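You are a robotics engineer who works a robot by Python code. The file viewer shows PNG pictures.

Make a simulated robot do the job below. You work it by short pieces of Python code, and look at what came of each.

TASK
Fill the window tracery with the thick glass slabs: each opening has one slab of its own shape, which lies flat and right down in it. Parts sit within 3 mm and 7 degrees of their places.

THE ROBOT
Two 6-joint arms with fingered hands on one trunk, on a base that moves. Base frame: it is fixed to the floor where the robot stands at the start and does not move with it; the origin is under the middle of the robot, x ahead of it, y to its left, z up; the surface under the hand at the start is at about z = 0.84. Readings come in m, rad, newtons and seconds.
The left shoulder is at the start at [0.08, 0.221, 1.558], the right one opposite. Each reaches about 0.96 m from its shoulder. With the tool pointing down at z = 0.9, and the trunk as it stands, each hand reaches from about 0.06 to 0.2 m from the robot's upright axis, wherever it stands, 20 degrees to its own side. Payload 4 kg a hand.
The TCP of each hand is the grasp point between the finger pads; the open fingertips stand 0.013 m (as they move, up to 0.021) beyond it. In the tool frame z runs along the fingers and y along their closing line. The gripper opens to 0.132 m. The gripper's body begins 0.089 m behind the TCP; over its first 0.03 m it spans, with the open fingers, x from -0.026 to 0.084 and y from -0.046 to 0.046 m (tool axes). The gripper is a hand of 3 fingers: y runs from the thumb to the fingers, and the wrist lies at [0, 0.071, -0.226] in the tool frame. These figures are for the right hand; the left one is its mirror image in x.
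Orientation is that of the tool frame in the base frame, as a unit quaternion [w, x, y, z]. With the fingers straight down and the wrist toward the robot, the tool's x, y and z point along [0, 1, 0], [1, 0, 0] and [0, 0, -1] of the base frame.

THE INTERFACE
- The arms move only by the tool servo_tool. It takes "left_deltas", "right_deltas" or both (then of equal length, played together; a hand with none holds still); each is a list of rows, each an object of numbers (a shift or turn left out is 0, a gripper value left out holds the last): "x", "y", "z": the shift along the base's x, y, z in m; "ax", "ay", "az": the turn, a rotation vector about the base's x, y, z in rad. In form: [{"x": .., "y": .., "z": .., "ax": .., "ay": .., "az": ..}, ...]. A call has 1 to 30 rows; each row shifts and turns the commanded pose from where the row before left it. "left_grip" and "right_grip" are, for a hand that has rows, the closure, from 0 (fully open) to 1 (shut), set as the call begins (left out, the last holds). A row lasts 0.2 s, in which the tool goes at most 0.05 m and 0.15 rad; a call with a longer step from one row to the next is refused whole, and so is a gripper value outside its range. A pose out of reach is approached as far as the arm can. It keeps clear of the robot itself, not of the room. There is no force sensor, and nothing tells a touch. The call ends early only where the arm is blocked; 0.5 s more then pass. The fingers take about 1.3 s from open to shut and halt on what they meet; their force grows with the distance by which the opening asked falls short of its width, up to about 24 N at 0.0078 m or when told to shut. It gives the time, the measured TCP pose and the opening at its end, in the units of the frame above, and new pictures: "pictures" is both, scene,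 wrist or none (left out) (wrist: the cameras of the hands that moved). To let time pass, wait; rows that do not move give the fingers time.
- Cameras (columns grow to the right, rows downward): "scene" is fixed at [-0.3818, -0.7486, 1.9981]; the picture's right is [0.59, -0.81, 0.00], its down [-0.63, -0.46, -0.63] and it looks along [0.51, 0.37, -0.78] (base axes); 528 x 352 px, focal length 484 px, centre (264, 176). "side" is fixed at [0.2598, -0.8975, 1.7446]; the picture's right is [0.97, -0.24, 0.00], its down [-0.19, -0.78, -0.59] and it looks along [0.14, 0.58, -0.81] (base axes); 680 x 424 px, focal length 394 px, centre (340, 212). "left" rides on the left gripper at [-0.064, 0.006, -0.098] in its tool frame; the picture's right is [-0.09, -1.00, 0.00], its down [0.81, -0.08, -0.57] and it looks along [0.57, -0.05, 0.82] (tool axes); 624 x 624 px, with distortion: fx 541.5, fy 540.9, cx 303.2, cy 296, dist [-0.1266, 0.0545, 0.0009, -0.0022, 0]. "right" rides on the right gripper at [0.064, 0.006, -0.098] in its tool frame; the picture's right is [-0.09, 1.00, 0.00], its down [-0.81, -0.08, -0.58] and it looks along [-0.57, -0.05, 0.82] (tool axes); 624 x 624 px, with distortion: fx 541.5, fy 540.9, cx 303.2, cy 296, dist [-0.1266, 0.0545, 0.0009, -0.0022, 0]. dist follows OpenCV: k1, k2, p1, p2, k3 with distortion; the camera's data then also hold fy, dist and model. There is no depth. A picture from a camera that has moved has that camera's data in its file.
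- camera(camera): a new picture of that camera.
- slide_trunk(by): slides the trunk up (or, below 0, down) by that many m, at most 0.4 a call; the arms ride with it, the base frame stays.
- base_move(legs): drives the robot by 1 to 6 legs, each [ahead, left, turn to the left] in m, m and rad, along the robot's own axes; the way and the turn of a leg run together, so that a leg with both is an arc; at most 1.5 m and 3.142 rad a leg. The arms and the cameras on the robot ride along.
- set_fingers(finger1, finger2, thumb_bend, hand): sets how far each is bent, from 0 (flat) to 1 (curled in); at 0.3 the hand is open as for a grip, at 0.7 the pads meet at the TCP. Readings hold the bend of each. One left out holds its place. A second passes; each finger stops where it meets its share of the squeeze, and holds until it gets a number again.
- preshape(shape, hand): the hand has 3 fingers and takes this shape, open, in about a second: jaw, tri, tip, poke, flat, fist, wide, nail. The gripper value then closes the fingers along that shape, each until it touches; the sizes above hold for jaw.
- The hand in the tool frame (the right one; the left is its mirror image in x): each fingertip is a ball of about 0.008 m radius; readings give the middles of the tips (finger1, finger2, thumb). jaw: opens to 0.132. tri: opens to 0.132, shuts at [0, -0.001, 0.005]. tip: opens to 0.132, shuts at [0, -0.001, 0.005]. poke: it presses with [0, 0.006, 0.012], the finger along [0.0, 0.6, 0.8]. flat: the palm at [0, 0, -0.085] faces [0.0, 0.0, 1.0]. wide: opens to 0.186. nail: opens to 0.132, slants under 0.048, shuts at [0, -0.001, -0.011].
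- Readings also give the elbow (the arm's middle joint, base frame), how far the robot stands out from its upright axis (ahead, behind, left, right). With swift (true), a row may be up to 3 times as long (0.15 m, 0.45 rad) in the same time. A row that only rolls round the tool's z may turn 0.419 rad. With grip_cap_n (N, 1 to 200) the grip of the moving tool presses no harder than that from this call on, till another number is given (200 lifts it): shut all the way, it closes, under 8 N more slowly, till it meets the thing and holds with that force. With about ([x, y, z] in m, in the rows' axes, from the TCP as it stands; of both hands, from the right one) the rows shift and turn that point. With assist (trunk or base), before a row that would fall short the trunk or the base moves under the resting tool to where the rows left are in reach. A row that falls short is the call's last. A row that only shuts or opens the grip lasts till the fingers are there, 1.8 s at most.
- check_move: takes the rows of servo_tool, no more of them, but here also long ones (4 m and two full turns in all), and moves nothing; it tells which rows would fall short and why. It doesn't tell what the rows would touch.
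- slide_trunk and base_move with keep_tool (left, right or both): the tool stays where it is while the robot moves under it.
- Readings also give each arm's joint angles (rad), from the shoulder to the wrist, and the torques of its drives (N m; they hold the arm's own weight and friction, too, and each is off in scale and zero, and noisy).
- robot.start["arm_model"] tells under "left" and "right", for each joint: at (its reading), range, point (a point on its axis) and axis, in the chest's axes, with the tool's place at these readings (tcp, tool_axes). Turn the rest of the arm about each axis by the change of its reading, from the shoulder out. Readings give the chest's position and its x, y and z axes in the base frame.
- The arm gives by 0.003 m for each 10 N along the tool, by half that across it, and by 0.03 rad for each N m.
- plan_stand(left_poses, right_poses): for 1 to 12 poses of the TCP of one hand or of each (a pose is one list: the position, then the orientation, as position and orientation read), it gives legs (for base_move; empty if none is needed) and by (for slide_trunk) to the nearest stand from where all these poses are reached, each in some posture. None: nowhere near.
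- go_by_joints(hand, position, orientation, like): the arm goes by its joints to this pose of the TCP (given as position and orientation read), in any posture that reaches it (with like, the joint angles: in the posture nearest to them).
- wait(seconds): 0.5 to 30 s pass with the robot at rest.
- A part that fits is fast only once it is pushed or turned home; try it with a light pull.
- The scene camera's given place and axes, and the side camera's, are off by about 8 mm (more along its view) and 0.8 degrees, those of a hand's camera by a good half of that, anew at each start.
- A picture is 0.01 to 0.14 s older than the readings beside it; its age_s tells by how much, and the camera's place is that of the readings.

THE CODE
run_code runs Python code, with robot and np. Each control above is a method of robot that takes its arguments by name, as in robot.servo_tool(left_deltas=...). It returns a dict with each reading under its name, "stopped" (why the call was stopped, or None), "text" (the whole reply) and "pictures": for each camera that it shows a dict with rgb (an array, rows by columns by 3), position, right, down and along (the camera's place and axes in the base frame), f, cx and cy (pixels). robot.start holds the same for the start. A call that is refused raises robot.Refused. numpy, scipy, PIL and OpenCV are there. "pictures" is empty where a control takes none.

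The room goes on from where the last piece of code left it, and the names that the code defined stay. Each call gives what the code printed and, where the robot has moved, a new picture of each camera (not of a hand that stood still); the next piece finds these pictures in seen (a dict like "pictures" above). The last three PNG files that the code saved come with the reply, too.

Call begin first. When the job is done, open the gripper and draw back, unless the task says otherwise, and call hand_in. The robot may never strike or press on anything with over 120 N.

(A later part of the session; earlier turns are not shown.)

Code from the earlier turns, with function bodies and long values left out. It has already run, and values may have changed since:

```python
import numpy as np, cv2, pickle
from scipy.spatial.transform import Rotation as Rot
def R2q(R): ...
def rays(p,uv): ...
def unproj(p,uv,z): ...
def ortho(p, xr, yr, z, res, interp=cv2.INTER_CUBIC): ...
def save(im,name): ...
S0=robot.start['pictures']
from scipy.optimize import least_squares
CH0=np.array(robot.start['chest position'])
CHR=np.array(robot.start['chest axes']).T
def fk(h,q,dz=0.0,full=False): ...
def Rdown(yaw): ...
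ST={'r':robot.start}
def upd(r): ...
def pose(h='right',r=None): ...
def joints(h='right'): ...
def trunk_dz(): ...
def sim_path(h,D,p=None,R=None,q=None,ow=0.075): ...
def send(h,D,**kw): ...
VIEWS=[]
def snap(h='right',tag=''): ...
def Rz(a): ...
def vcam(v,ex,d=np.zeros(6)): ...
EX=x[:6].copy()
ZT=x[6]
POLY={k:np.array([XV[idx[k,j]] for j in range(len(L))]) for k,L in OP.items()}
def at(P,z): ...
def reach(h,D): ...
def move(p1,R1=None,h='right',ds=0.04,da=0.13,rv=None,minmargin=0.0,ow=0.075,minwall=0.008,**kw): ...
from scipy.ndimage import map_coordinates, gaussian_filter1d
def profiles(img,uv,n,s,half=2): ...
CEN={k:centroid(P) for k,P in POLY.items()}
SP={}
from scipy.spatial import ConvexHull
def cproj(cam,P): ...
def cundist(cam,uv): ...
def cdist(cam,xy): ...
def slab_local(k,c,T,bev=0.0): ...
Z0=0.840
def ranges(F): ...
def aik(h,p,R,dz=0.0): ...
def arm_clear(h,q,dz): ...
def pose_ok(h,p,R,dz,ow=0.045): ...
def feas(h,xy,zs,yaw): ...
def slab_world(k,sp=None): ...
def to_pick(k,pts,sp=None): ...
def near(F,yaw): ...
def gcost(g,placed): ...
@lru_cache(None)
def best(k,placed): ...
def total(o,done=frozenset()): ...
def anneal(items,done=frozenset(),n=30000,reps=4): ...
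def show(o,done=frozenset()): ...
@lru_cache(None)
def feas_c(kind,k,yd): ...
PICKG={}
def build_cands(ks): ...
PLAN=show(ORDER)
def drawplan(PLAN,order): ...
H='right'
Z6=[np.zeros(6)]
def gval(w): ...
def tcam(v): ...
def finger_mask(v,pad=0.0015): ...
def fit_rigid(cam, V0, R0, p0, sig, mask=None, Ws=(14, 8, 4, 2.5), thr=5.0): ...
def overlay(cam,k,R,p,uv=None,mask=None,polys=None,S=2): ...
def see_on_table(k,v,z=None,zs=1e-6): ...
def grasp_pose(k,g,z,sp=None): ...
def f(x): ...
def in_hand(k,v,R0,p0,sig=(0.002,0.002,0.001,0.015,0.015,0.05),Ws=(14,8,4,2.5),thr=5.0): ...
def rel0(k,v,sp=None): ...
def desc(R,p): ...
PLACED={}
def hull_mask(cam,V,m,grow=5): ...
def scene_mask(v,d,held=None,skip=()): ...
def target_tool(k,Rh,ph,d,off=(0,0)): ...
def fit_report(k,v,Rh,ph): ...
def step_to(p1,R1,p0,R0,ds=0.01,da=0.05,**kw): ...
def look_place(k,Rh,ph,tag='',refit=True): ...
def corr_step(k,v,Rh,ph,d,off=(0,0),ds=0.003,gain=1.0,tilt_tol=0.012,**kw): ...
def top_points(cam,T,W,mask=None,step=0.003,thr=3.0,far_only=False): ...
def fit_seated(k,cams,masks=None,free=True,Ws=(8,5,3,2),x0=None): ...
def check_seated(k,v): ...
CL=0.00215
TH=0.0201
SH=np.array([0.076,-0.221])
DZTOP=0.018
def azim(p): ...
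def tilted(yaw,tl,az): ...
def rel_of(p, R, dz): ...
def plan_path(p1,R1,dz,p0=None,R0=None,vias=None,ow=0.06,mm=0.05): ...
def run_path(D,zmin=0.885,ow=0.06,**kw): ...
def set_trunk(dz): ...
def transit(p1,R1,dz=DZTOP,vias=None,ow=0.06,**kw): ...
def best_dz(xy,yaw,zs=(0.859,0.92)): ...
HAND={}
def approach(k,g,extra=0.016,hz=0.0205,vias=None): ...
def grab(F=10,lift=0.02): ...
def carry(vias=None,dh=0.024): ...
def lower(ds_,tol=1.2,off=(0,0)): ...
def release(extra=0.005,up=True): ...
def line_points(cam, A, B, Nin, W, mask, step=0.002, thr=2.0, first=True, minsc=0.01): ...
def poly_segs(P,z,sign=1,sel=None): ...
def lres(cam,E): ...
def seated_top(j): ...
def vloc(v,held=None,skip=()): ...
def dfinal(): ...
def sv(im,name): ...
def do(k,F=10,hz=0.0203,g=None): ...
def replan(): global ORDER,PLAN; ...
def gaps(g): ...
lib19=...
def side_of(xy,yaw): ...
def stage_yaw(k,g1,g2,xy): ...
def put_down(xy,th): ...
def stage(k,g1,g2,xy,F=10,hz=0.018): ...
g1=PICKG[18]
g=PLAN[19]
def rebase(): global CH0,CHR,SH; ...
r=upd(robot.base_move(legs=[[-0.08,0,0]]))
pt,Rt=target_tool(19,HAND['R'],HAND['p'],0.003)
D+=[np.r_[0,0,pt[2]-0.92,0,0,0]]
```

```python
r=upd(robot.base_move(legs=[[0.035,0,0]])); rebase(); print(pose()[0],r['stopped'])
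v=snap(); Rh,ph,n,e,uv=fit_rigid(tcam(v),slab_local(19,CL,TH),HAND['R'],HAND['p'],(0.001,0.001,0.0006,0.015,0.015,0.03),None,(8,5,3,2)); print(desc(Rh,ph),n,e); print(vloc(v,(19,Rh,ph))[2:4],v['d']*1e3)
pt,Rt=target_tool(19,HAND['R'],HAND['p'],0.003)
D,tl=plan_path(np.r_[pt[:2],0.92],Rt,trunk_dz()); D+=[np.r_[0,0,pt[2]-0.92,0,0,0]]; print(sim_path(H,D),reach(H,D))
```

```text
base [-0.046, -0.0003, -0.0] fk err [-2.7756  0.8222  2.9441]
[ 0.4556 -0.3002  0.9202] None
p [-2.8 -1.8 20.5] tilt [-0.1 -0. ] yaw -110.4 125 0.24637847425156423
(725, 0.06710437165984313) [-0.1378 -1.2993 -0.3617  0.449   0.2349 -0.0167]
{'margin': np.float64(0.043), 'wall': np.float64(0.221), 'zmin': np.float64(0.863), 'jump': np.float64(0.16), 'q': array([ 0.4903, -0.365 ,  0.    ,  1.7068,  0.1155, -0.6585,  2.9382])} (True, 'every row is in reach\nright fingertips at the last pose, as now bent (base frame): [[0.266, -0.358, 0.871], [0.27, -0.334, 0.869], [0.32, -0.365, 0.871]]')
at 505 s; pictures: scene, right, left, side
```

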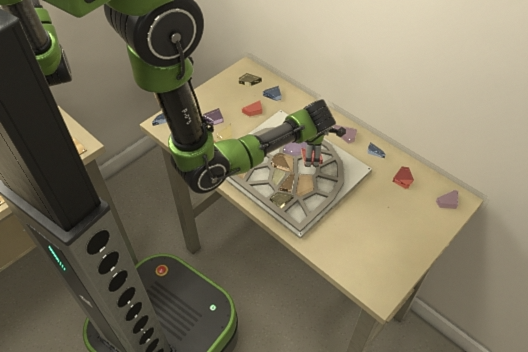

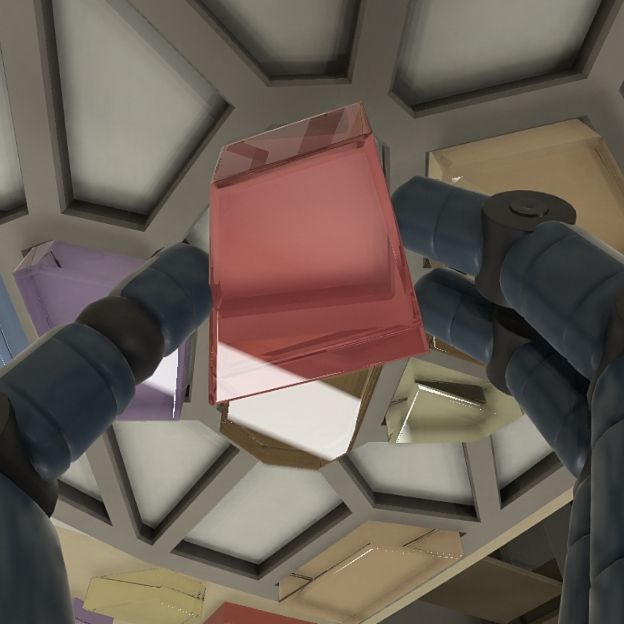

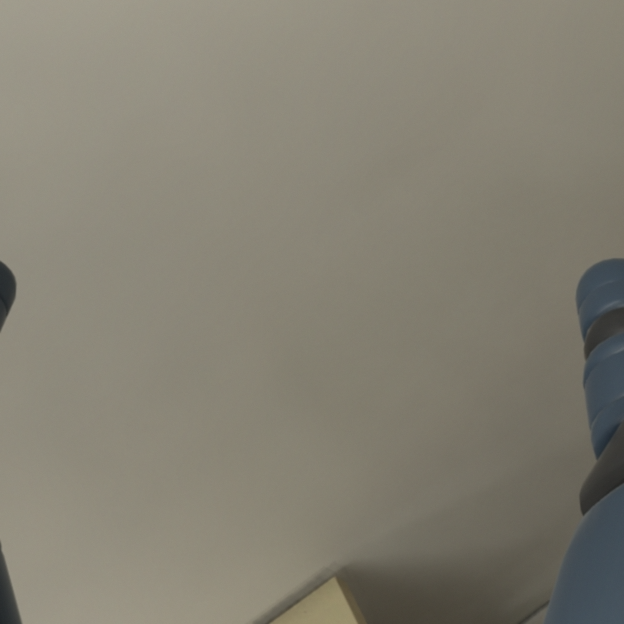

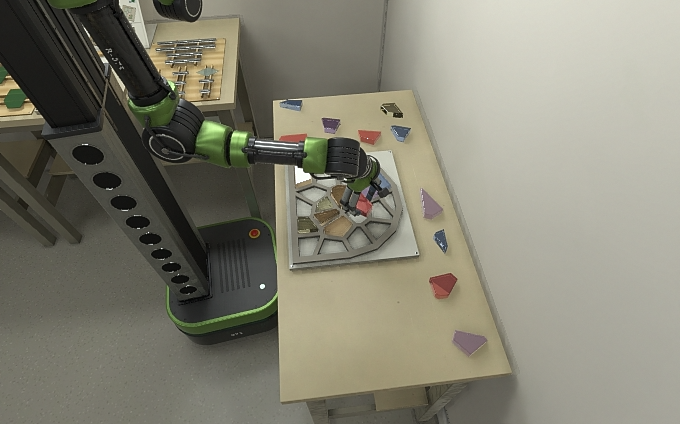

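```python
HAND.update(R=Rh,p=ph); carry(); lower([0.012,0.007,dfinal()]); release()
```

```text
hover loc n 551 e 0.09 d [-0.4  0.9  0.5 -0.4  1.5 -0.3] | hand p [-1.3 -1.  18.4] tilt [ 1.9 -0.8] yaw -111.1 112 0.28 | {'off': array([-1.7 , -0.79]), 'yaw': 0.43, 'tilt': array([-0.1, -2.2]), 'd': 24.8, 'rim': 0.39, 'low': 23.6}
d12.0 loc n 403 e 0.09 d [-0.   0.6 -0.2 -1.1  1.5  0.6] | hand p [-0.8 -0.7 18.1] tilt [ 2.3 -0.8] yaw -111.1 89 0.33 | {'off': array([-0.44, -1.36]), 'yaw': -0.17, 'tilt': array([ 0.1, -0.1]), 'd': 12.5, 'rim': 0.72, 'low': 12.4}
d12.0 loc n 414 e 0.10 d [ 0.1 -0.4  0.5  0.1  0.5 -1.6] | hand p [-0.2 -0.5 17.5] tilt [ 2.7 -1.1] yaw -111.3 103 0.32 | {'off': array([-0.54, -0.5 ]), 'yaw': 0.51, 'tilt': array([ 0.3, -0.5]), 'd': 12.4, 'rim': 1.38, 'low': 12.1}
d7.0 loc n 390 e 0.10 d [-0.9 -0.2  0.2 -1.4  0.3  0.5] | hand p [ 0.2 -0.8 15.4] tilt [ 3.6 -0.3] yaw -111.0 95 0.24 | {'off': array([-0.16, -0.72]), 'yaw': 0.09, 'tilt': array([ 0.4, -0.5]), 'd': 9.1, 'rim': 1.37, 'low': 8.8}
Traceback (most recent call last):
  File "code55", line 2, in <module>
    HAND.update(R=Rh,p=ph); carry(); lower([0.012,0.007,dfinal()]); release()
                                     ~~~~~^^^^^^^^^^^^^^^^^^^^^^^^
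Exception: not going in
at 514 s; pictures: scene, right, side, a.png
```

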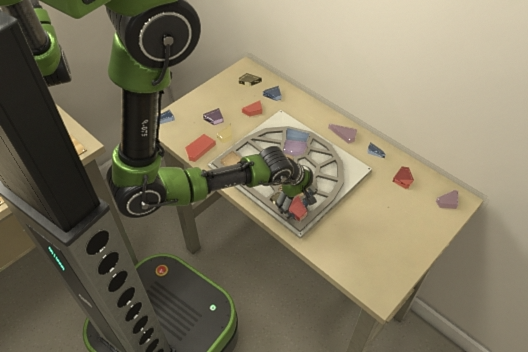

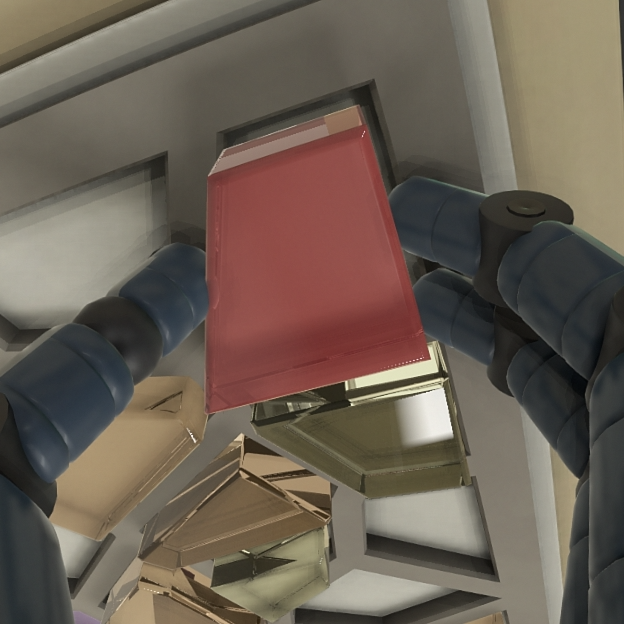

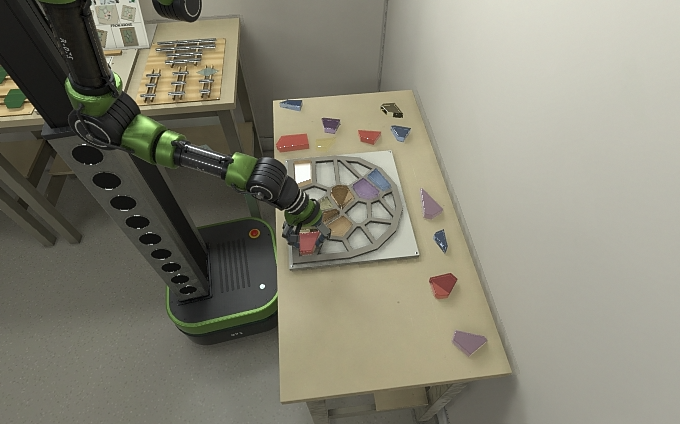

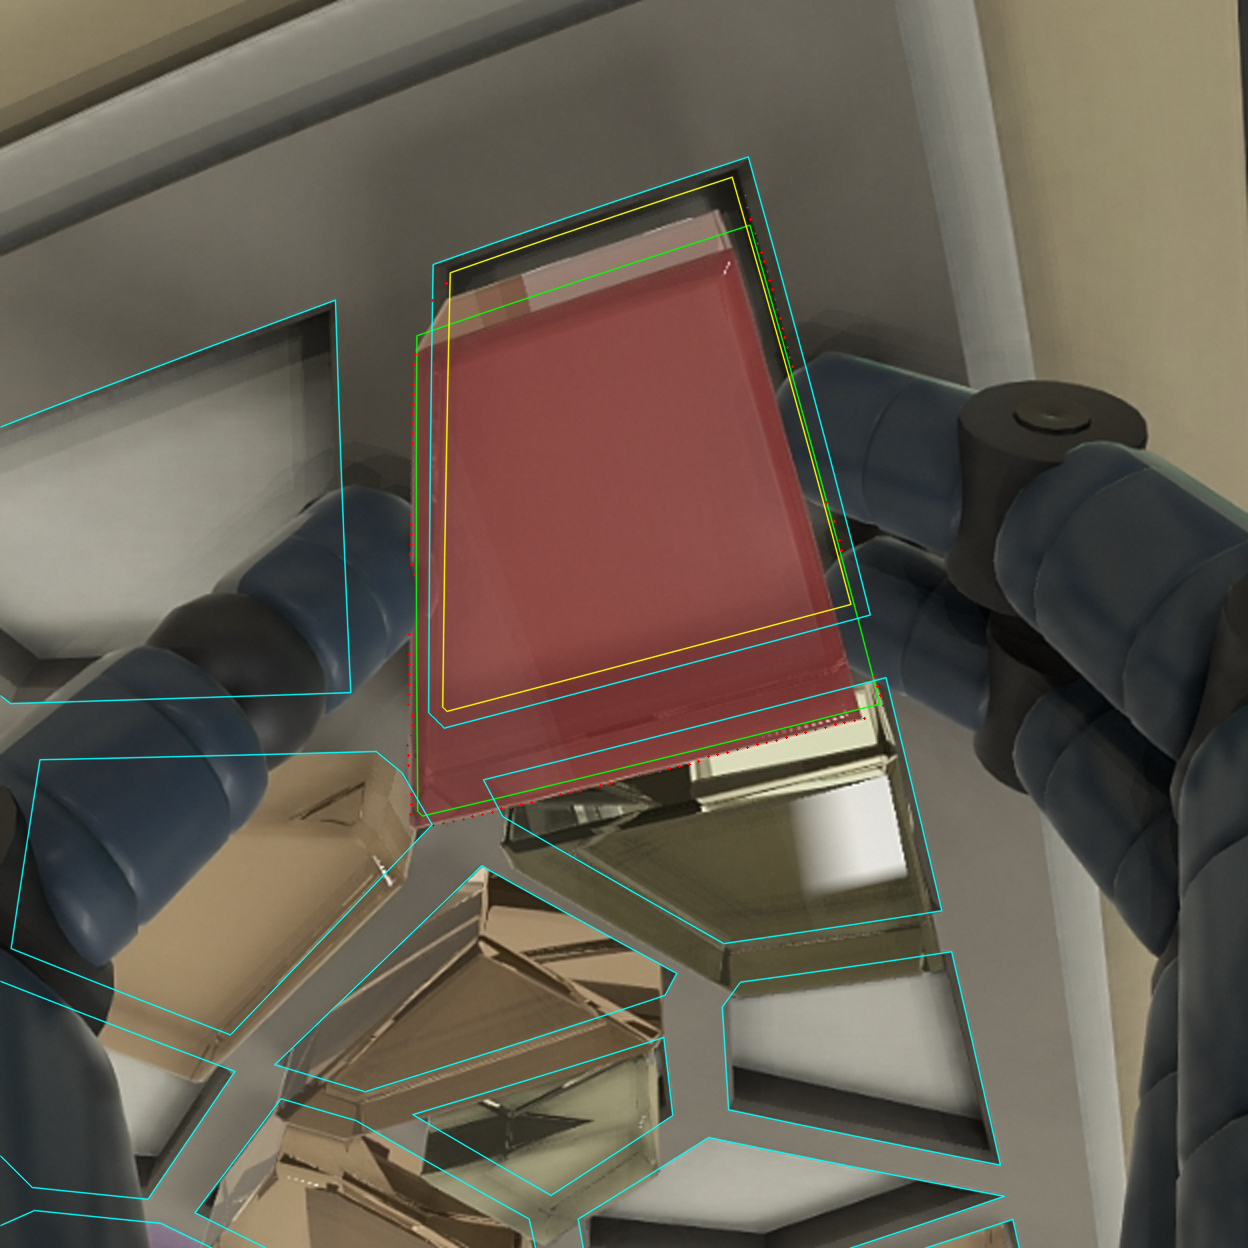

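```python
send(H,[np.r_[0,0,0.004,0,0,0]]*5)
lib20=r'''
def model_edges(cam,V):
    # silhouette edges plus the visible top edges, as index pairs
    n=len(V)//2; Q=cproj(cam,V); hv=ConvexHull(Q).vertices
    E={tuple(sorted((hv[i],hv[(i+1)%len(hv)]))):1.0 for i in range(len(hv))}
    for i in range(n): E.setdefault(tuple(sorted((n+i,n+(i+1)%n))),0.6)
    return E
def fit_held(cam,V0,R0,p0,sig,Ws=(5,3,2),mask=None):
    x=np.zeros(6); sig=np.array(sig,float); img=cam['rgb'].astype(np.float32)
    VV=lambda x:V0@(Rot.from_rotvec(x[3:]*sig[3:]).as_matrix()@R0).T+p0+x[:3]*sig[:3]
    for W in Ws:
        V=VV(x); Q=cproj(cam,V); P=[];N=[];I=[];Wt=[]
        for (i,j),w in model_edges(cam,V).items():
            a,b=Q[i],Q[j]; L=np.linalg.norm(b-a)
            if L<10: continue
            for t in np.linspace(4/L,1-4/L,max(1,int((L-8)/5)+1)): P.append(a+(b-a)*t); N.append([(b-a)[1]/L,-(b-a)[0]/L]); I.append((i,j)); Wt.append(w)
        P,N,I,Wt=map(np.array,(P,N,I,Wt)); uv=cdist(cam,P); n=cdist(cam,P+N)-uv; n/=np.linalg.norm(n,axis=1,keepdims=True)
        ok=(np.nan_to_num(uv,nan=-1)>W+3).all(1)&(np.nan_to_num(uv,nan=999)<620-W).all(1); uv,n,I,Wt=uv[ok],n[ok],I[ok],Wt[ok]; tot=len(uv)
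        s=np.arange(-W-1,W+1.01,0.25); pr=profiles(img,uv,n,s,3); g=gaussian_filter1d(pr,2.5,axis=1,order=1,mode='nearest')*4
        gc=g-g.mean(2,keepdims=True); d=np.sqrt((g*g).sum(2)+6*(gc*gc).sum(2))   # colour changes count more than grey ones
        m=(np.minimum(d,20+0.15*d)*np.exp(-0.5*(s/(W*0.9))**2)).argmax(1); m=m.clip(1,len(s)-2); ar=np.arange(len(m))
        for it in range(3): m=(m+np.where(d[ar,m+1]>d[ar,m],1,np.where(d[ar,m-1]>d[ar,m],-1,0))).clip(1,len(s)-2)
        ok=(d[ar,m]>4)&(np.abs(s[m])<W); uv=(uv+s[m][:,None]*n)[ok]; I=I[ok]; Wt=Wt[ok]; U=cundist(cam,uv)
        def rr(x):
            Q=cproj(cam,VV(x)); a=Q[I[:,0]]; e=Q[I[:,1]]-a; e/=np.linalg.norm(e,axis=1,keepdims=True); return (U-a)[:,0]*e[:,1]-(U-a)[:,1]*e[:,0]
        def f(x):
            r=rr(x)/(0.15*W+0.2); return np.r_[0.6*Wt*np.sign(r)*np.sqrt(np.log1p(r*r)),x]
        x=least_squares(f,x,max_nfev=25).x
    r=rr(x)
    return Rot.from_rotvec(x[3:]*sig[3:]).as_matrix()@R0,p0+x[:3]*sig[:3],int(100*(np.abs(r)<0.8).sum()/tot),float(np.median(np.abs(r))),uv
def held_fit(k,v,R0,p0,sig=(0.001,0.001,0.0006,0.012,0.012,0.03),wide=False):
    V0=slab_local(k,CL,TH); c=tcam(v); out=[fit_held(c,V0,R0,p0,sig,Ws) for Ws in (((3,2),(6,4,2))+(((12,8,4,2),) if wide else ()))]
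    return max(out,key=lambda o:o[2])
def look_place(k,Rh,ph,tag='',refit=True):
    v=snap(tag=tag); R2,p2,n2,e2,uv=held_fit(k,v,Rh,ph)
    moved=np.linalg.norm(p2-ph)>0.0015
    if refit and n2>=65 and not moved: Rh,ph=R2,p2
    p,R,n,e,m=vloc(v,(k,Rh,ph)); v['rep']=fit_report(k,v,Rh,ph)
    print(tag,'loc',n,'%.2f'%e,'| hand',desc(R2,p2),'%d%%'%n2,'|',' '.join('%s %s'%kv for kv in v['rep'].items()))
    cam=vcam(v,EX,v['d']); v['ov']=lambda: overlay(cam,k,v['vR']@Rh,v['vp']+v['vR']@ph,uv,None,[at(P,ZT) for P in POLY.values()])
    v['nloc']=n
    if moved or n2<55: HAND['v']=v; save(v['ov'](),'a.png'); raise Exception('held slab moved or fit poor')
    return v,Rh,ph
def carry(vias=None,dh=0.024):
    k=HAND['k']; Rh,ph=HAND['R'],HAND['p']; ow=HAND['g']['w']/2+0.012
    pt,Rt=target_tool(k,Rh,ph,dh); tl=transit(np.r_[pt[:2],0.92],Rt,vias=vias,ow=ow); move(pt,Rt,ds=0.012,ow=ow)
    v,Rh,ph=look_place(k,Rh,ph,'hover'); HAND.update(R=Rh,p=ph,v=v)
'''
open('lib20.py','w').write(lib20); exec(lib20)
v=snap(); k=19
for w in VIEWS[-8:]:
    o=held_fit(k,w,Rh,ph,wide=True); print(w['tag'],desc(*o[:2]),o[2:4])
sv(overlay(tcam(v),k,o[0],o[1],o[4]),'a.png'); print(v['tips'],ST['r']['right_width'])
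```

```text
lift19 p [-2.8 -1.6 20.3] tilt [0.9 0.2] yaw -110.6 (91, 0.16722293913064057)
 p [-2.9 -1.9 20.6] tilt [-0.2  0.3] yaw -110.5 (94, 0.23962462969564768)
 p [-3.2 -1.8 20.4] tilt [ 0.8 -0.1] yaw -110.5 (94, 0.21308771209155708)
hover p [-3.3 -1.8 20.4] tilt [ 1.  -0.1] yaw -110.5 (94, 0.22804257393293675)
d12.0 p [-3.3 -1.9 20.3] tilt [ 1.1 -0. ] yaw -110.4 (88, 0.2647484498034629)
d12.0 p [-3.3 -1.8 20.3] tilt [ 1.1 -0.1] yaw -110.5 (87, 0.25191714640327945)
d7.0 p [-3.5 -2.3 18.7] tilt [1.8 0.2] yaw -110.8 (85, 0.2162181485494079)
 p [-3.3 -2.1 20.2] tilt [ 0.5 -0. ] yaw -110.7 (94, 0.25146142983340347)
[[ 0.0119  0.0238  0.0048]
 [-0.0123  0.0293  0.0046]
 [ 0.0008 -0.0292  0.0044]] 0.0387
at 516 s; pictures: scene, right, side, a.png
```

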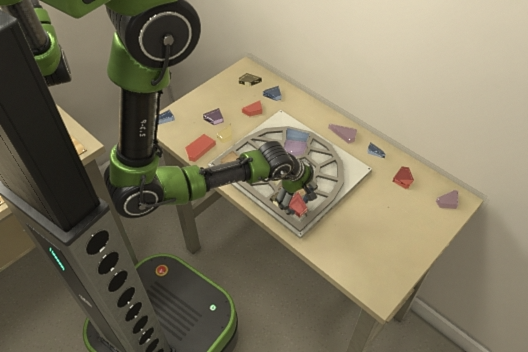

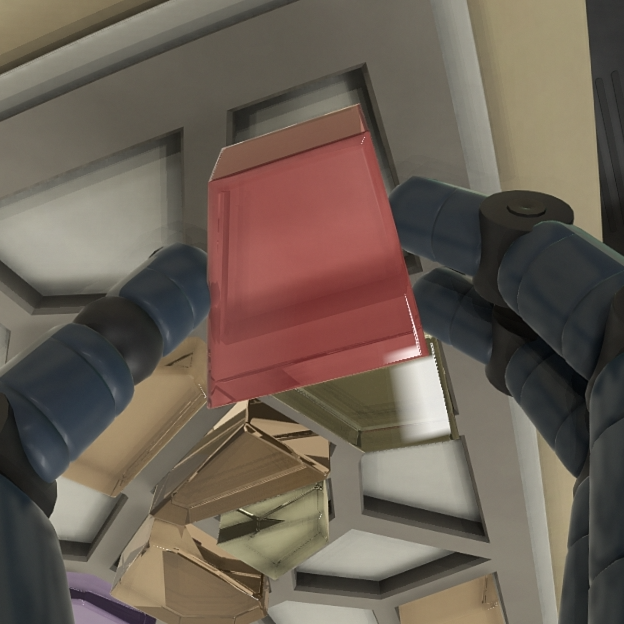

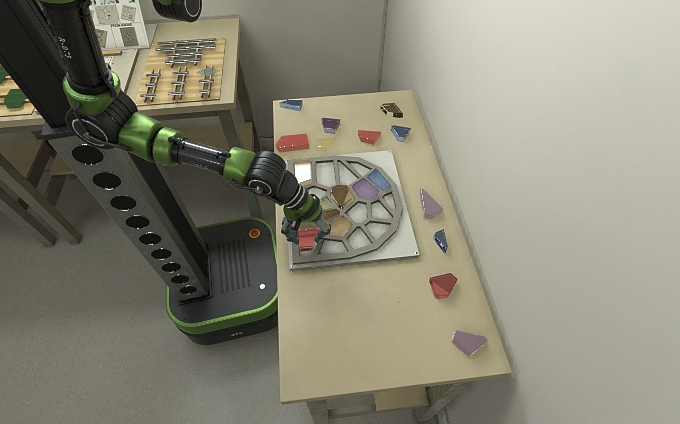

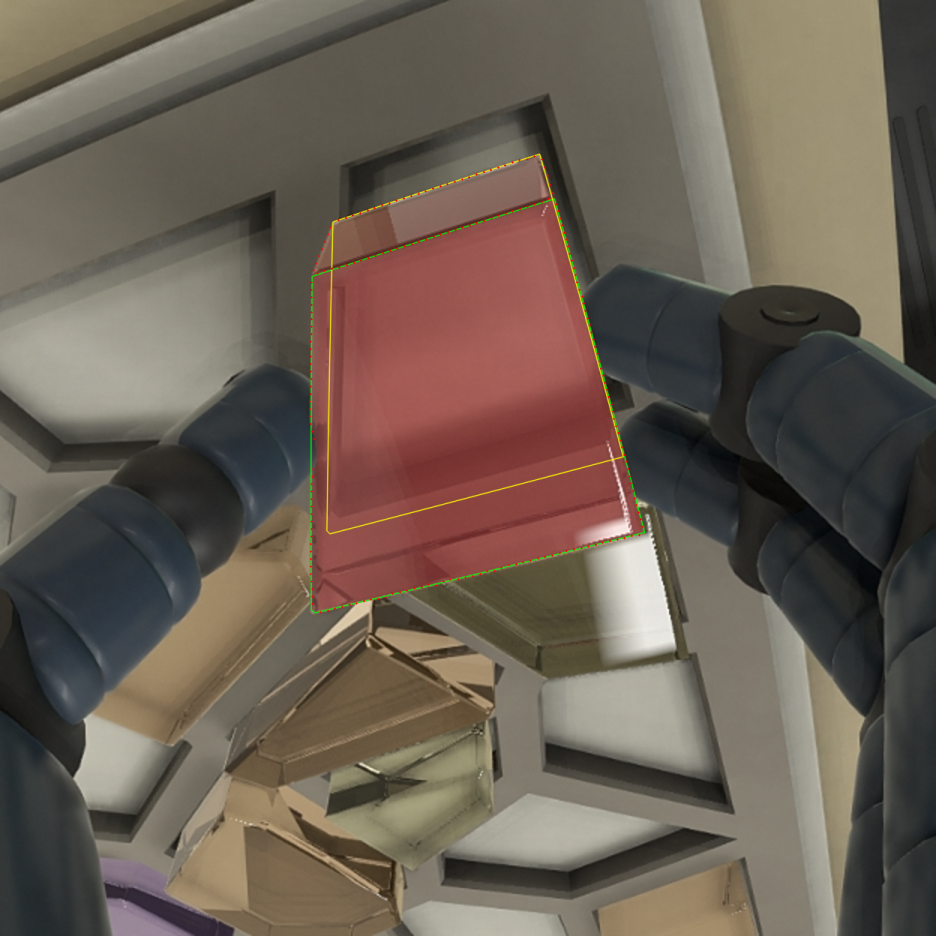

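```python
v,Rh,ph=look_place(19,o[0],o[1],'hover'); HAND.update(R=Rh,p=ph,v=v)
lower([0.02,0.012,0.007,dfinal()]); release()
```

```text
hover loc 533 0.08 | hand p [-3.4 -2.1 20. ] tilt [ 0.9 -0.3] yaw -110.6 90% | off [2.6  1.95] yaw -0.66 tilt [0.2 1.5] d 24.2 rim -0.87 low 23.6
d20.0 loc 515 0.08 | hand p [-3.4 -2.1 19.9] tilt [ 1.2 -0.4] yaw -110.6 87% | off [0.19 0.81] yaw -0.14 tilt [ 0.1 -0.2] d 20.0 rim 1.26 low 19.9
d12.0 loc 459 0.09 | hand p [-3.6 -2.2 20.3] tilt [ 2.1 -0.4] yaw -110.5 88% | off [-0.19  0.22] yaw -0.23 tilt [-0.3 -1. ] d 12.2 rim 1.82 low 11.6
d7.0 loc 400 0.09 | hand p [-3.6 -2.2 20.3] tilt [ 2.2 -0.3] yaw -110.5 88% | off [ 0.33 -0.09] yaw 0.27 tilt [-0.  -0.3] d 6.6 rim 1.7 low 6.4
d3.9 loc 390 0.09 | hand p [-3.7 -2.2 20.3] tilt [ 2.3 -0.4] yaw -110.5 89% | off [-0.47  0.45] yaw -0.22 tilt [-0.  -0.3] d 4.2 rim 1.5 low 4.0
seated 19 loc 650 0.08 flat fit: off [0.42 0.5 ] yaw -0.66 inl 64/65 | free: dz corners [ 0.2 -0.5 -0.5 -0.3  0.3] inl 65/65
at 527 s; pictures: scene, right, side, a.png
```

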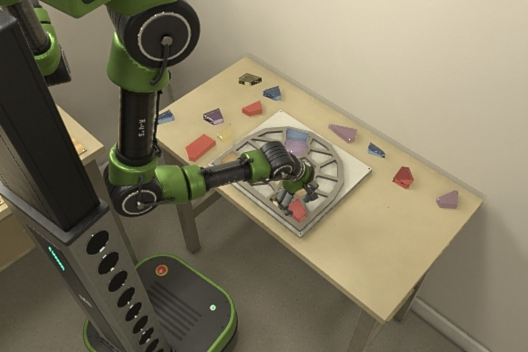

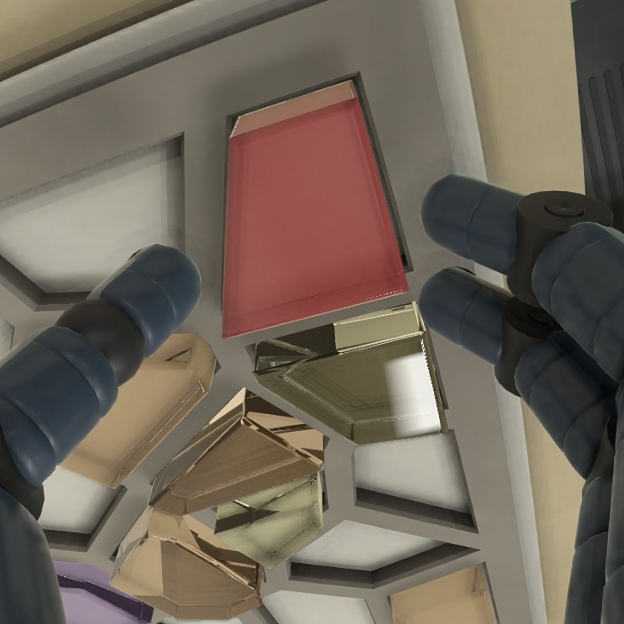

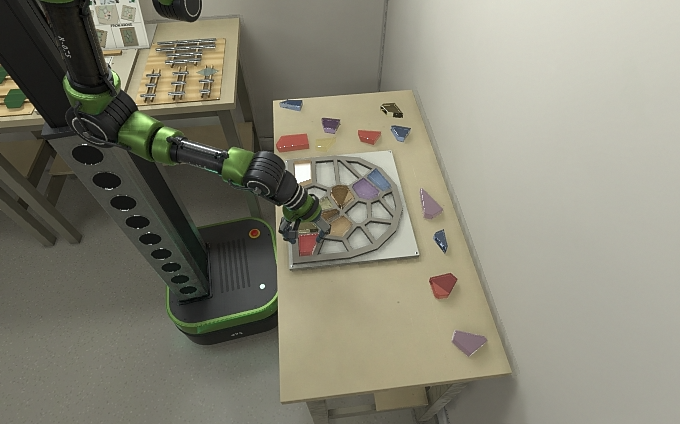

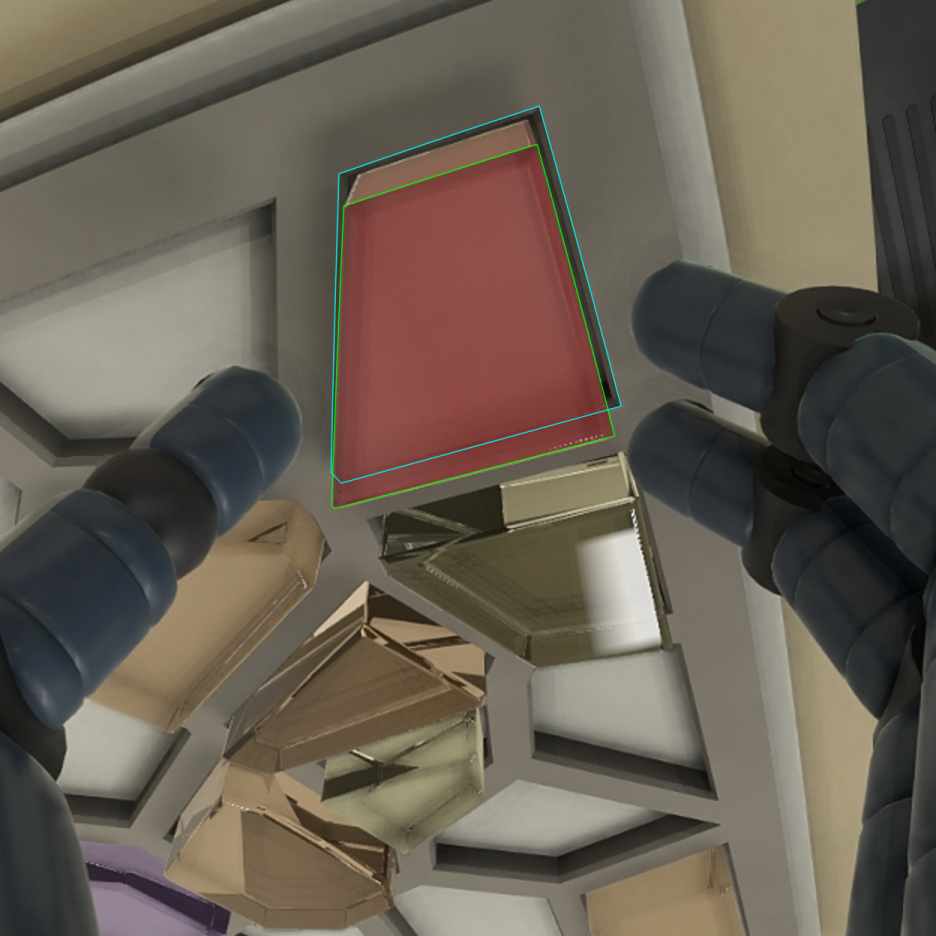

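```python
lib21=r'''
def grab(F=10,lift=0.02):
    k=HAND['k']; g=HAND['g']
    r=send(H,Z6,right_grip=1.0,grip_cap_n=F); v=snap(tag='closed%d'%k)
    Rb,pb,n,e,uv=held_fit(k,v,HAND['R'],HAND['p'],(0.002,0.002,0.0006,0.01,0.01,0.05),True)
    print(' before',desc(HAND['R'],HAND['p']));print(' closed',desc(Rb,pb),'%d%%'%n,'width %.1f/%.1f'%(ST['r']['right_width']*1e3,g['w']*1e3)); HAND.update(R=Rb,p=pb)
    if n<55 or abs(ST['r']['right_width']-g['w'])>0.008: save(overlay(tcam(v),k,Rb,pb,uv),'a.png'); raise Exception('grip odd')
    p,R=pose(); step_to(p+[0,0,0.004],R,p,R,ds=0.002); v=snap(tag='lift%d'%k)
    Rc,pc,n,e,uv=held_fit(k,v,Rb,pb,(0.002,0.002,0.002,0.03,0.03,0.05),True)
    if np.abs(pc-pb).max()>0.002 or Rot.from_matrix(Rc@Rb.T).magnitude()>0.05: print(' lifted',desc(Rc,pc),n); HAND.update(R=Rc,p=pc); save(overlay(tcam(v),k,Rc,pc,uv),'a.png'); raise Exception('slips')
    step_to(p+[0,0,lift-0.004],R,p,R,ds=0.006); v=snap(tag='lift%d'%k)
    Rc,pc,n,e,uv=held_fit(k,v,Rc,pc,(0.002,0.002,0.001,0.02,0.02,0.05),True)
    print(' lifted',desc(Rc,pc),'%d%%'%n); HAND.update(R=Rc,p=pc); HAND['im']=overlay(tcam(v),k,Rc,pc,uv)
    if np.abs(pc-pb).max()>0.002 or Rot.from_matrix(Rc@Rb.T).magnitude()>0.06: save(HAND['im'],'a.png'); raise Exception('slips')
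def place_ok(g,z=(0.92,0.873)):
    # does the robot's own check find a clear posture for the placing poses from this stand?
    P=[list(map(float,np.r_[g['c'],zz]))+R2q(Rdown(g['psi'])) for zz in z]
    r=robot.plan_stand(right_poses=P); return r['text']
'''
open('lib21.py','w').write(lib21); exec(lib21)
transit([0.40,-0.28,0.93],Rdown(np.radians(-140)),ow=0.04)
r=upd(robot.base_move(legs=[[0.046,0,0]])); rebase()
for k in PLAN:
    if k not in PLACED: print(k,place_ok(PLAN[k]))
print(gaps(PLAN[12])); do(12,F=10)
```

```text
base [-0.0002, -0.0007, 0.002] fk err [-2.5717 -1.9558  2.6585]
16 legs: []
by: 0.0
6 legs: []
by: -0.1
8 legs: []
by: -0.1
12 legs: []
by: 0.0
17 legs: []
by: 0.0
3 legs: []
by: 0.0
2 legs: []
by: 0.0
10 legs: []
by: -0.1
4 legs: []
by: -0.1
9 legs: [[0.15, -0.15, 0.0]]
by: 0.0
20 legs: []
by: 0.0
{13: array([33.8,  9.8, 45.6])}
pick 12 yaw -116 dz 0.018 margin 0.54
 moved since survey [-1.3 -0.1  0.2] n 140 e 0.24
 low: err [ 0.5 -1.   0.7] yaw 0.2 z read 20.5 145 0.25
 before p [-1.5 -3.5 21. ] tilt [-0.2 -0.1] yaw -74.8
 closed p [-1.6 -3.  20.8] tilt [0.3 0.2] yaw -74.9 75% width 47.7/51.0
 lifted p [-2.3 -2.9 21.5] tilt [0.9 0.3] yaw -74.9 83%
hover loc 581 0.09 | hand p [-1.8 -2.9 21.4] tilt [-0.4 -0.1] yaw -75.1 83% | off [-0.09  0.54] yaw 0.2 tilt [0.4 1.3] d 24.0 rim 1.58 low 23.1
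d12.0 loc 478 0.09 | hand p [-1.2 -2.7 20.7] tilt [-0.9 -0.3] yaw -75.1 74% | off [ 0.36 -1.47] yaw -0.32 tilt [-0.1  0.5] d 13.2 rim 0.49 low 12.9
d12.0 loc 448 0.09 | hand p [-1.1 -2.7 20.6] tilt [-0.8 -0.2] yaw -75.1 73% | off [0.03 0.13] yaw 0.18 tilt [-0.1  0.5] d 11.5 rim 1.98 low 11.2
d7.0 loc 386 0.10 | hand p [-1.1 -2.9 20.5] tilt [-0.4  0.2] yaw -75.0 74% | off [ 0.15 -0.26] yaw 0.16 tilt [-0.1  0.5] d 7.4 rim 1.8 low 7.1
d2.5 loc 352 0.10 | hand p [-1.  -2.8 20.4] tilt [-0.5 -0.1] yaw -75.0 66% | off [-0.14 -0.01] yaw -0.34 tilt [-0.3  0.3] d 3.2 rim 1.88 low 3.0
seated 12 loc 750 0.10 flat fit: off [ 0.56 -0.48] yaw -0.26 inl 58/64 | free: dz corners [ 1.4  0.1 -0.1 -0.3  0.5] inl 63/64
at 561 s; pictures: scene, right, left, side, a.png
```

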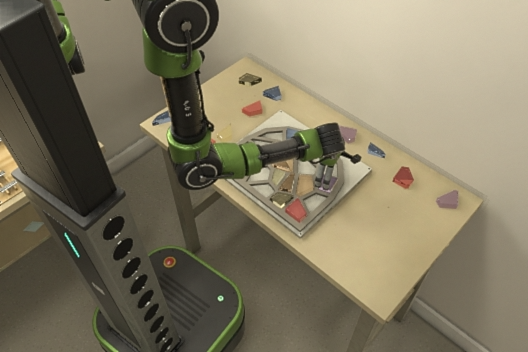

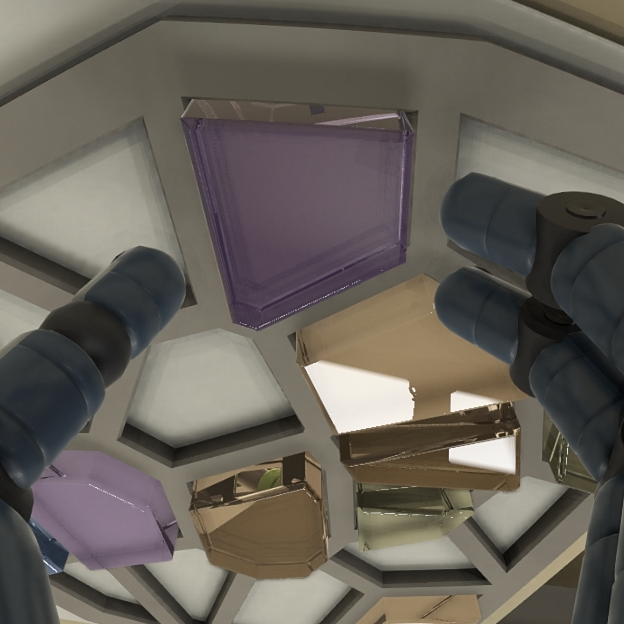

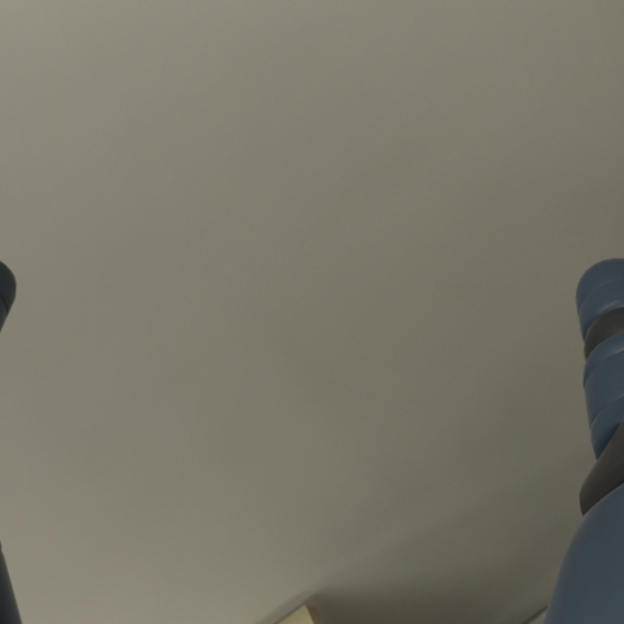

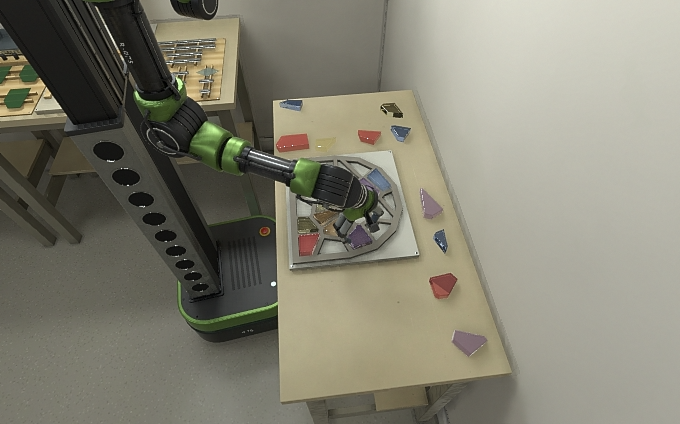

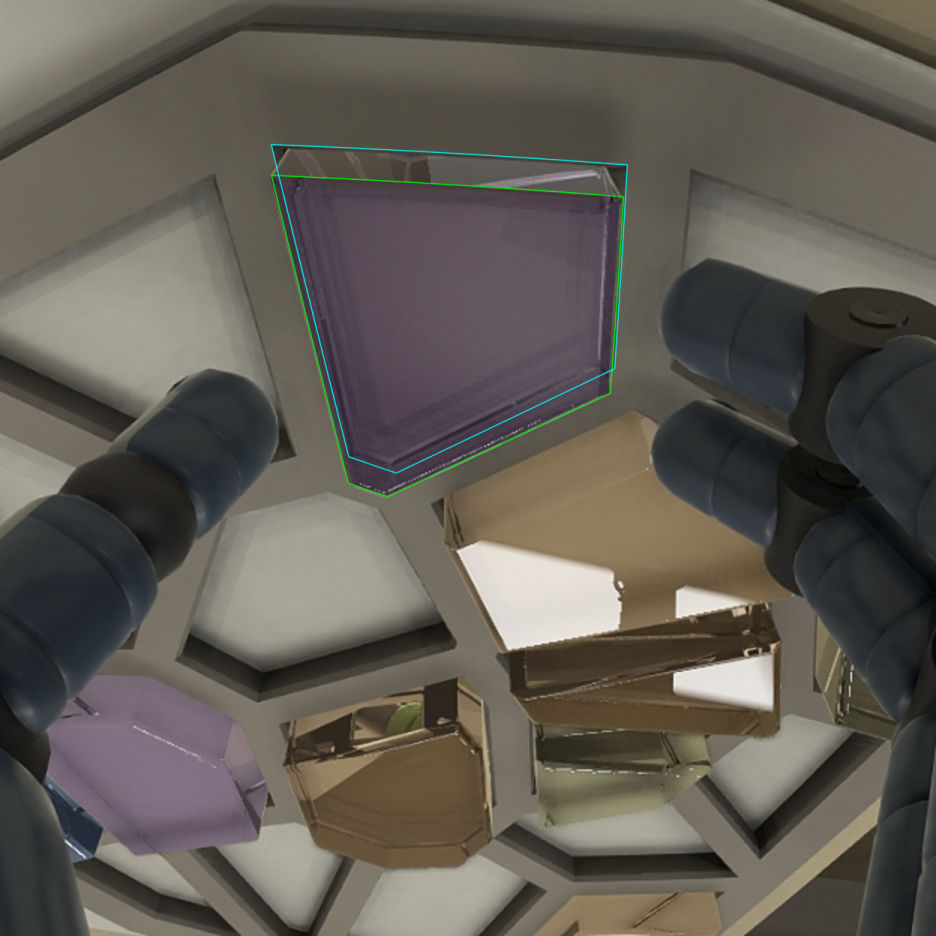

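```python
c=S0['left']; print('floor junction',unproj(c,[(163,170),(158,258)],0.0))
# vertical room corner: bearing from the left camera
d=rays(c,[(138,292),(80,425),(20,570)]); print(c['position'],d[:,0]/d[:,1])
print('back wall floor line',unproj(c,[(170,262),(440,310)],0.0))
for i in(7,8,9,10,11):
    cam=vcam(VIEWS[i],EX); im=ortho(cam,(0.66,0.80),(cam['position'][1]-0.01,cam['position'][1]+0.01),Z0,0.0005).astype(float).mean(1)
    yel=im[:,0]-im[:,2]; j=np.argmax(np.diff(gaussian_filter1d(yel,1))[np.argmax(im.sum(1)>0)+6:])+np.argmax(im.sum(1)>0)+6; print(i,'y %.3f table edge x %.4f'%(cam['position'][1],0.80-(j+1)*0.0005),'model wall %.4f'%(0.775+0.127*cam['position'][1]))
save(cv2.resize(c['rgb'][140:340,60:260],None,fx=4,fy=4,interpolation=cv2.INTER_CUBIC),'a.png')
```

```text
floor junction [[0.852  0.5993 0.    ]
 [0.8733 0.8127 0.    ]]
[0.6064 0.1572 1.0418] [0.4243 0.4274 0.4269]
back wall floor line [[0.8464 0.8209 0.    ]
 [0.2035 0.8964 0.    ]]
7 y -0.505 table edge x 0.7040 model wall 0.7109
8 y -0.354 table edge x 0.7250 model wall 0.7300
9 y -0.202 table edge x 0.7445 model wall 0.7493
10 y -0.006 table edge x 0.6610 model wall 0.7742
11 y 0.135 table edge x 0.6660 model wall 0.7922
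at 561 s; pictures: a.png
```

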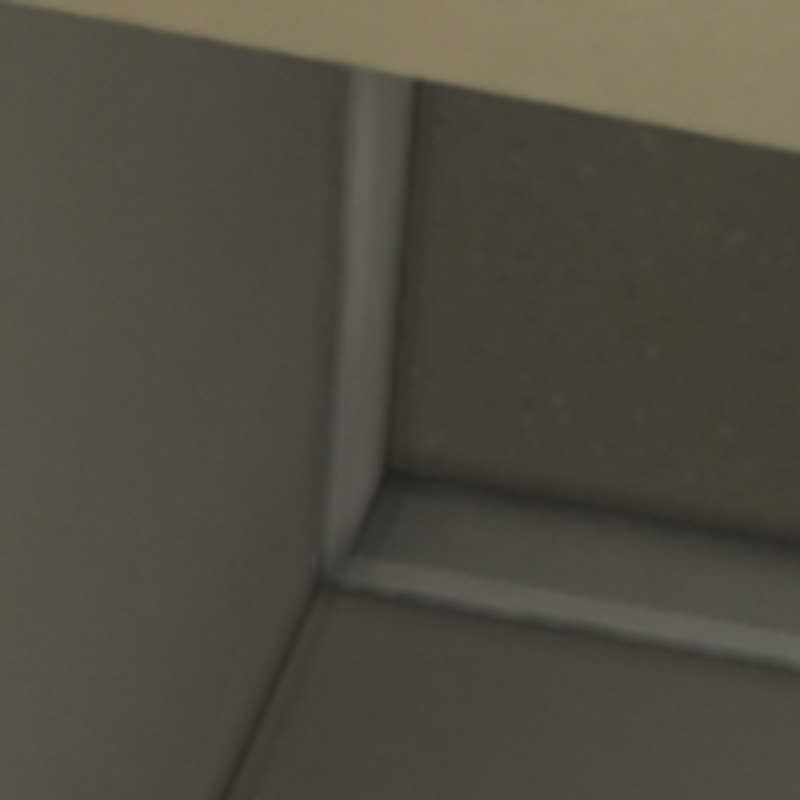

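```python
g=PLAN[6]; print(gaps(g),[pose_ok(H,np.r_[g['c'],z],Rdown(g['psi']),DZTOP)[0] for z in(0.875,0.92)])
approach(6,g,hz=0.020); grab(F=8); sv(HAND['im'],'a.png')
```

```text
{7: array([33.1,  8.5, 42.4])} [np.float64(0.23005154052131171), np.float64(0.18413642750074644)]
pick 6 yaw -178 dz -0.022 margin 0.43
 moved since survey [0.2 1.3 0.1] n 109 e 0.40
 low: err [ 2.  -0.7  0.9] yaw 0.6 z read 20.6 107 0.24
 low: err [ 0.2 -0.9  0. ] yaw 0.5 z read 19.5 110 0.22
 before p [-1.8 -1.6 20. ] tilt [-0. -0.] yaw -83.5
 closed p [-2.1 -2.  19.6] tilt [-0.2  0.9] yaw -82.7 80% width 19.5/22.5
 lifted p [-2.9 -2.  20.6] tilt [1.  0.5] yaw -82.7 81%
at 578 s; pictures: scene, right, left, side, a.png
```

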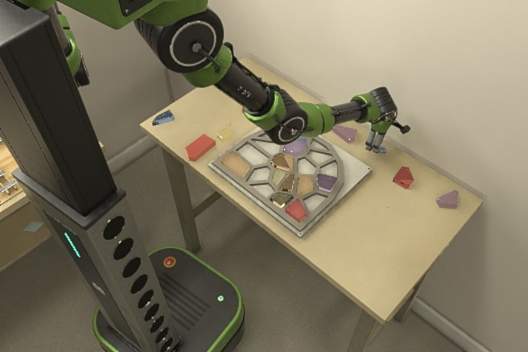

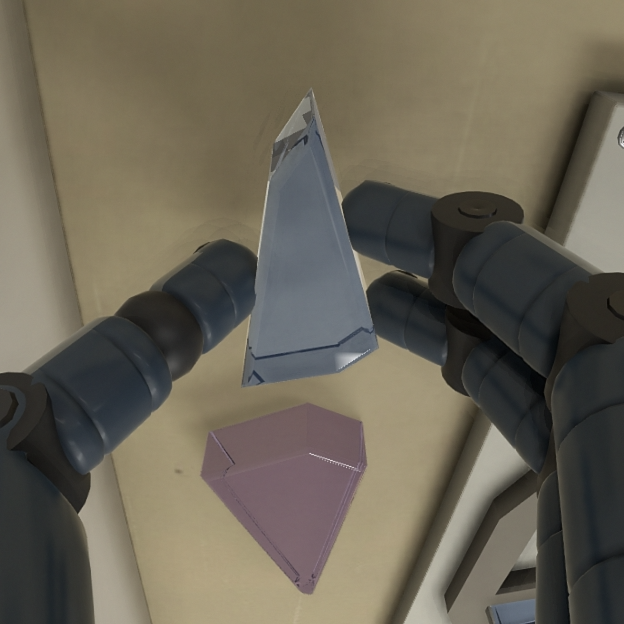

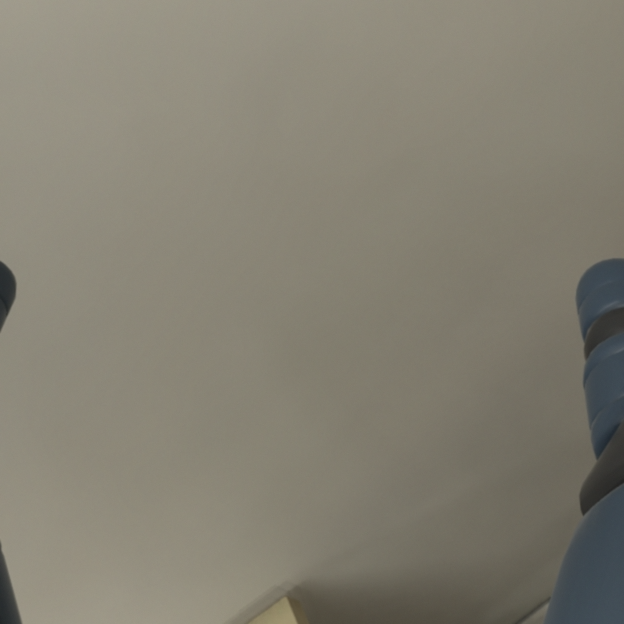

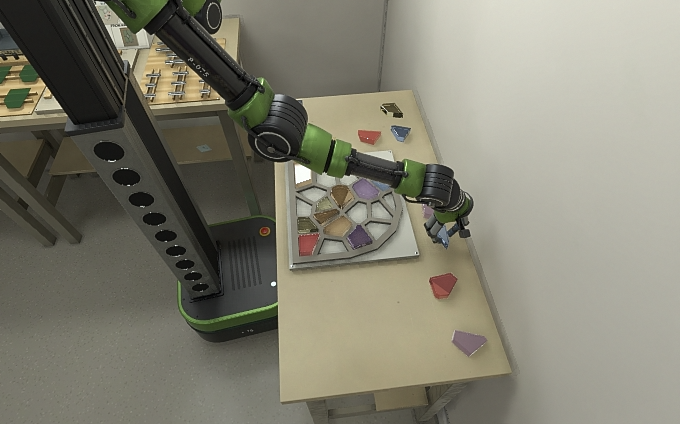

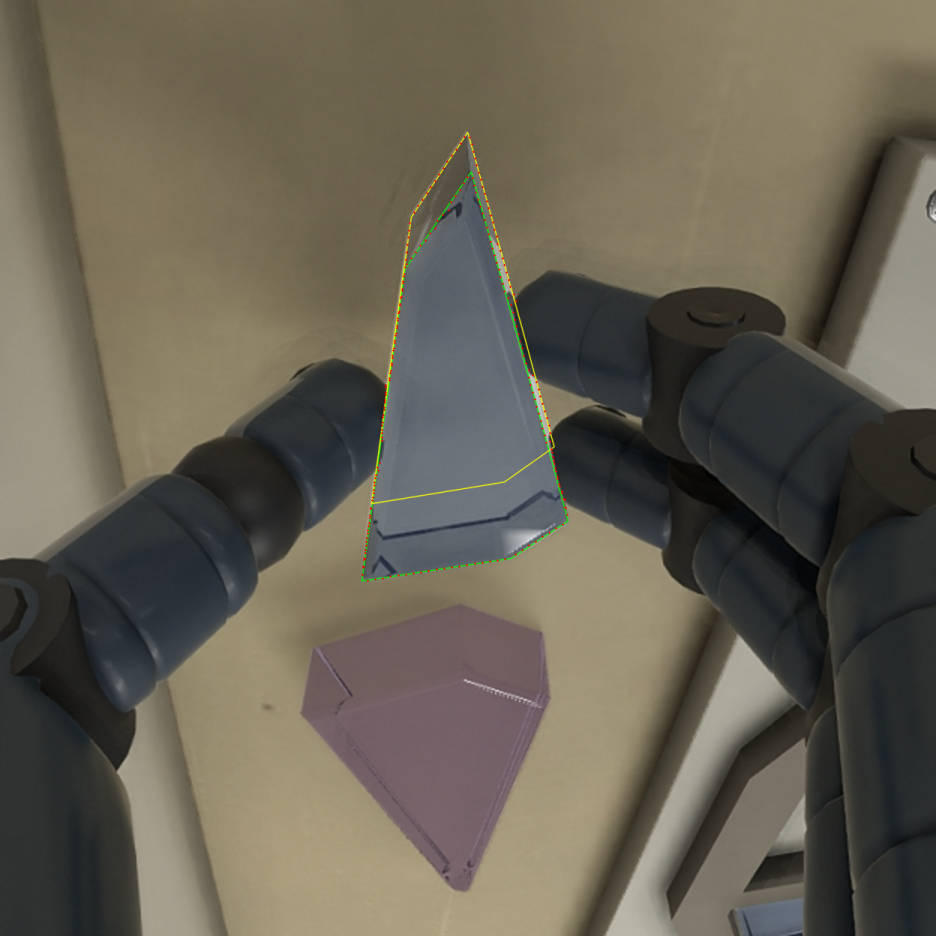

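```python
carry(); lower([0.012,0.007,dfinal()]); release(extra=0.006)
```

```text
hover loc 442 0.05 | hand p [-3.  -1.9 20.5] tilt [0.8 0.3] yaw -82.8 73% | off [-0.59 -0.55] yaw 0.15 tilt [0.2 0.3] d 24.1 rim 1.37 low 23.9
d12.0 loc 373 0.05 | hand p [-2.3 -2.  20.4] tilt [-0.1 -0.1] yaw -82.8 72% | off [ 1.19 -1.6 ] yaw -0.19 tilt [0.5 0.7] d 12.4 rim 0.35 low 11.9
d12.0 loc 379 0.06 | hand p [-2.3 -2.  20.9] tilt [-0.6 -0.2] yaw -82.7 76% | off [-0.39 -0.51] yaw -0.29 tilt [0.2 1. ] d 11.2 rim 1.44 low 10.7
d7.0 loc 377 0.06 | hand p [-2.3 -2.  20.8] tilt [-0.7 -0.3] yaw -82.6 76% | off [-0.04  0.23] yaw 0.2 tilt [-0.  -0.4] d 7.5 rim 1.84 low 7.2
d3.4 loc 342 0.06 | hand p [-2.3 -2.  20.7] tilt [-0.6 -0.4] yaw -82.6 76% | off [0.4  0.09] yaw 0.2 tilt [-0.  -0.4] d 3.1 rim 1.68 low 2.8
seated 6 loc 510 0.05 flat fit: off [-0.14 -0.82] yaw -0.17 inl 31/45 | free: dz corners [1.1 1.4 2.3 1.7 1.4] inl 46/47
at 592 s; pictures: scene, right, left, side, a.png
```

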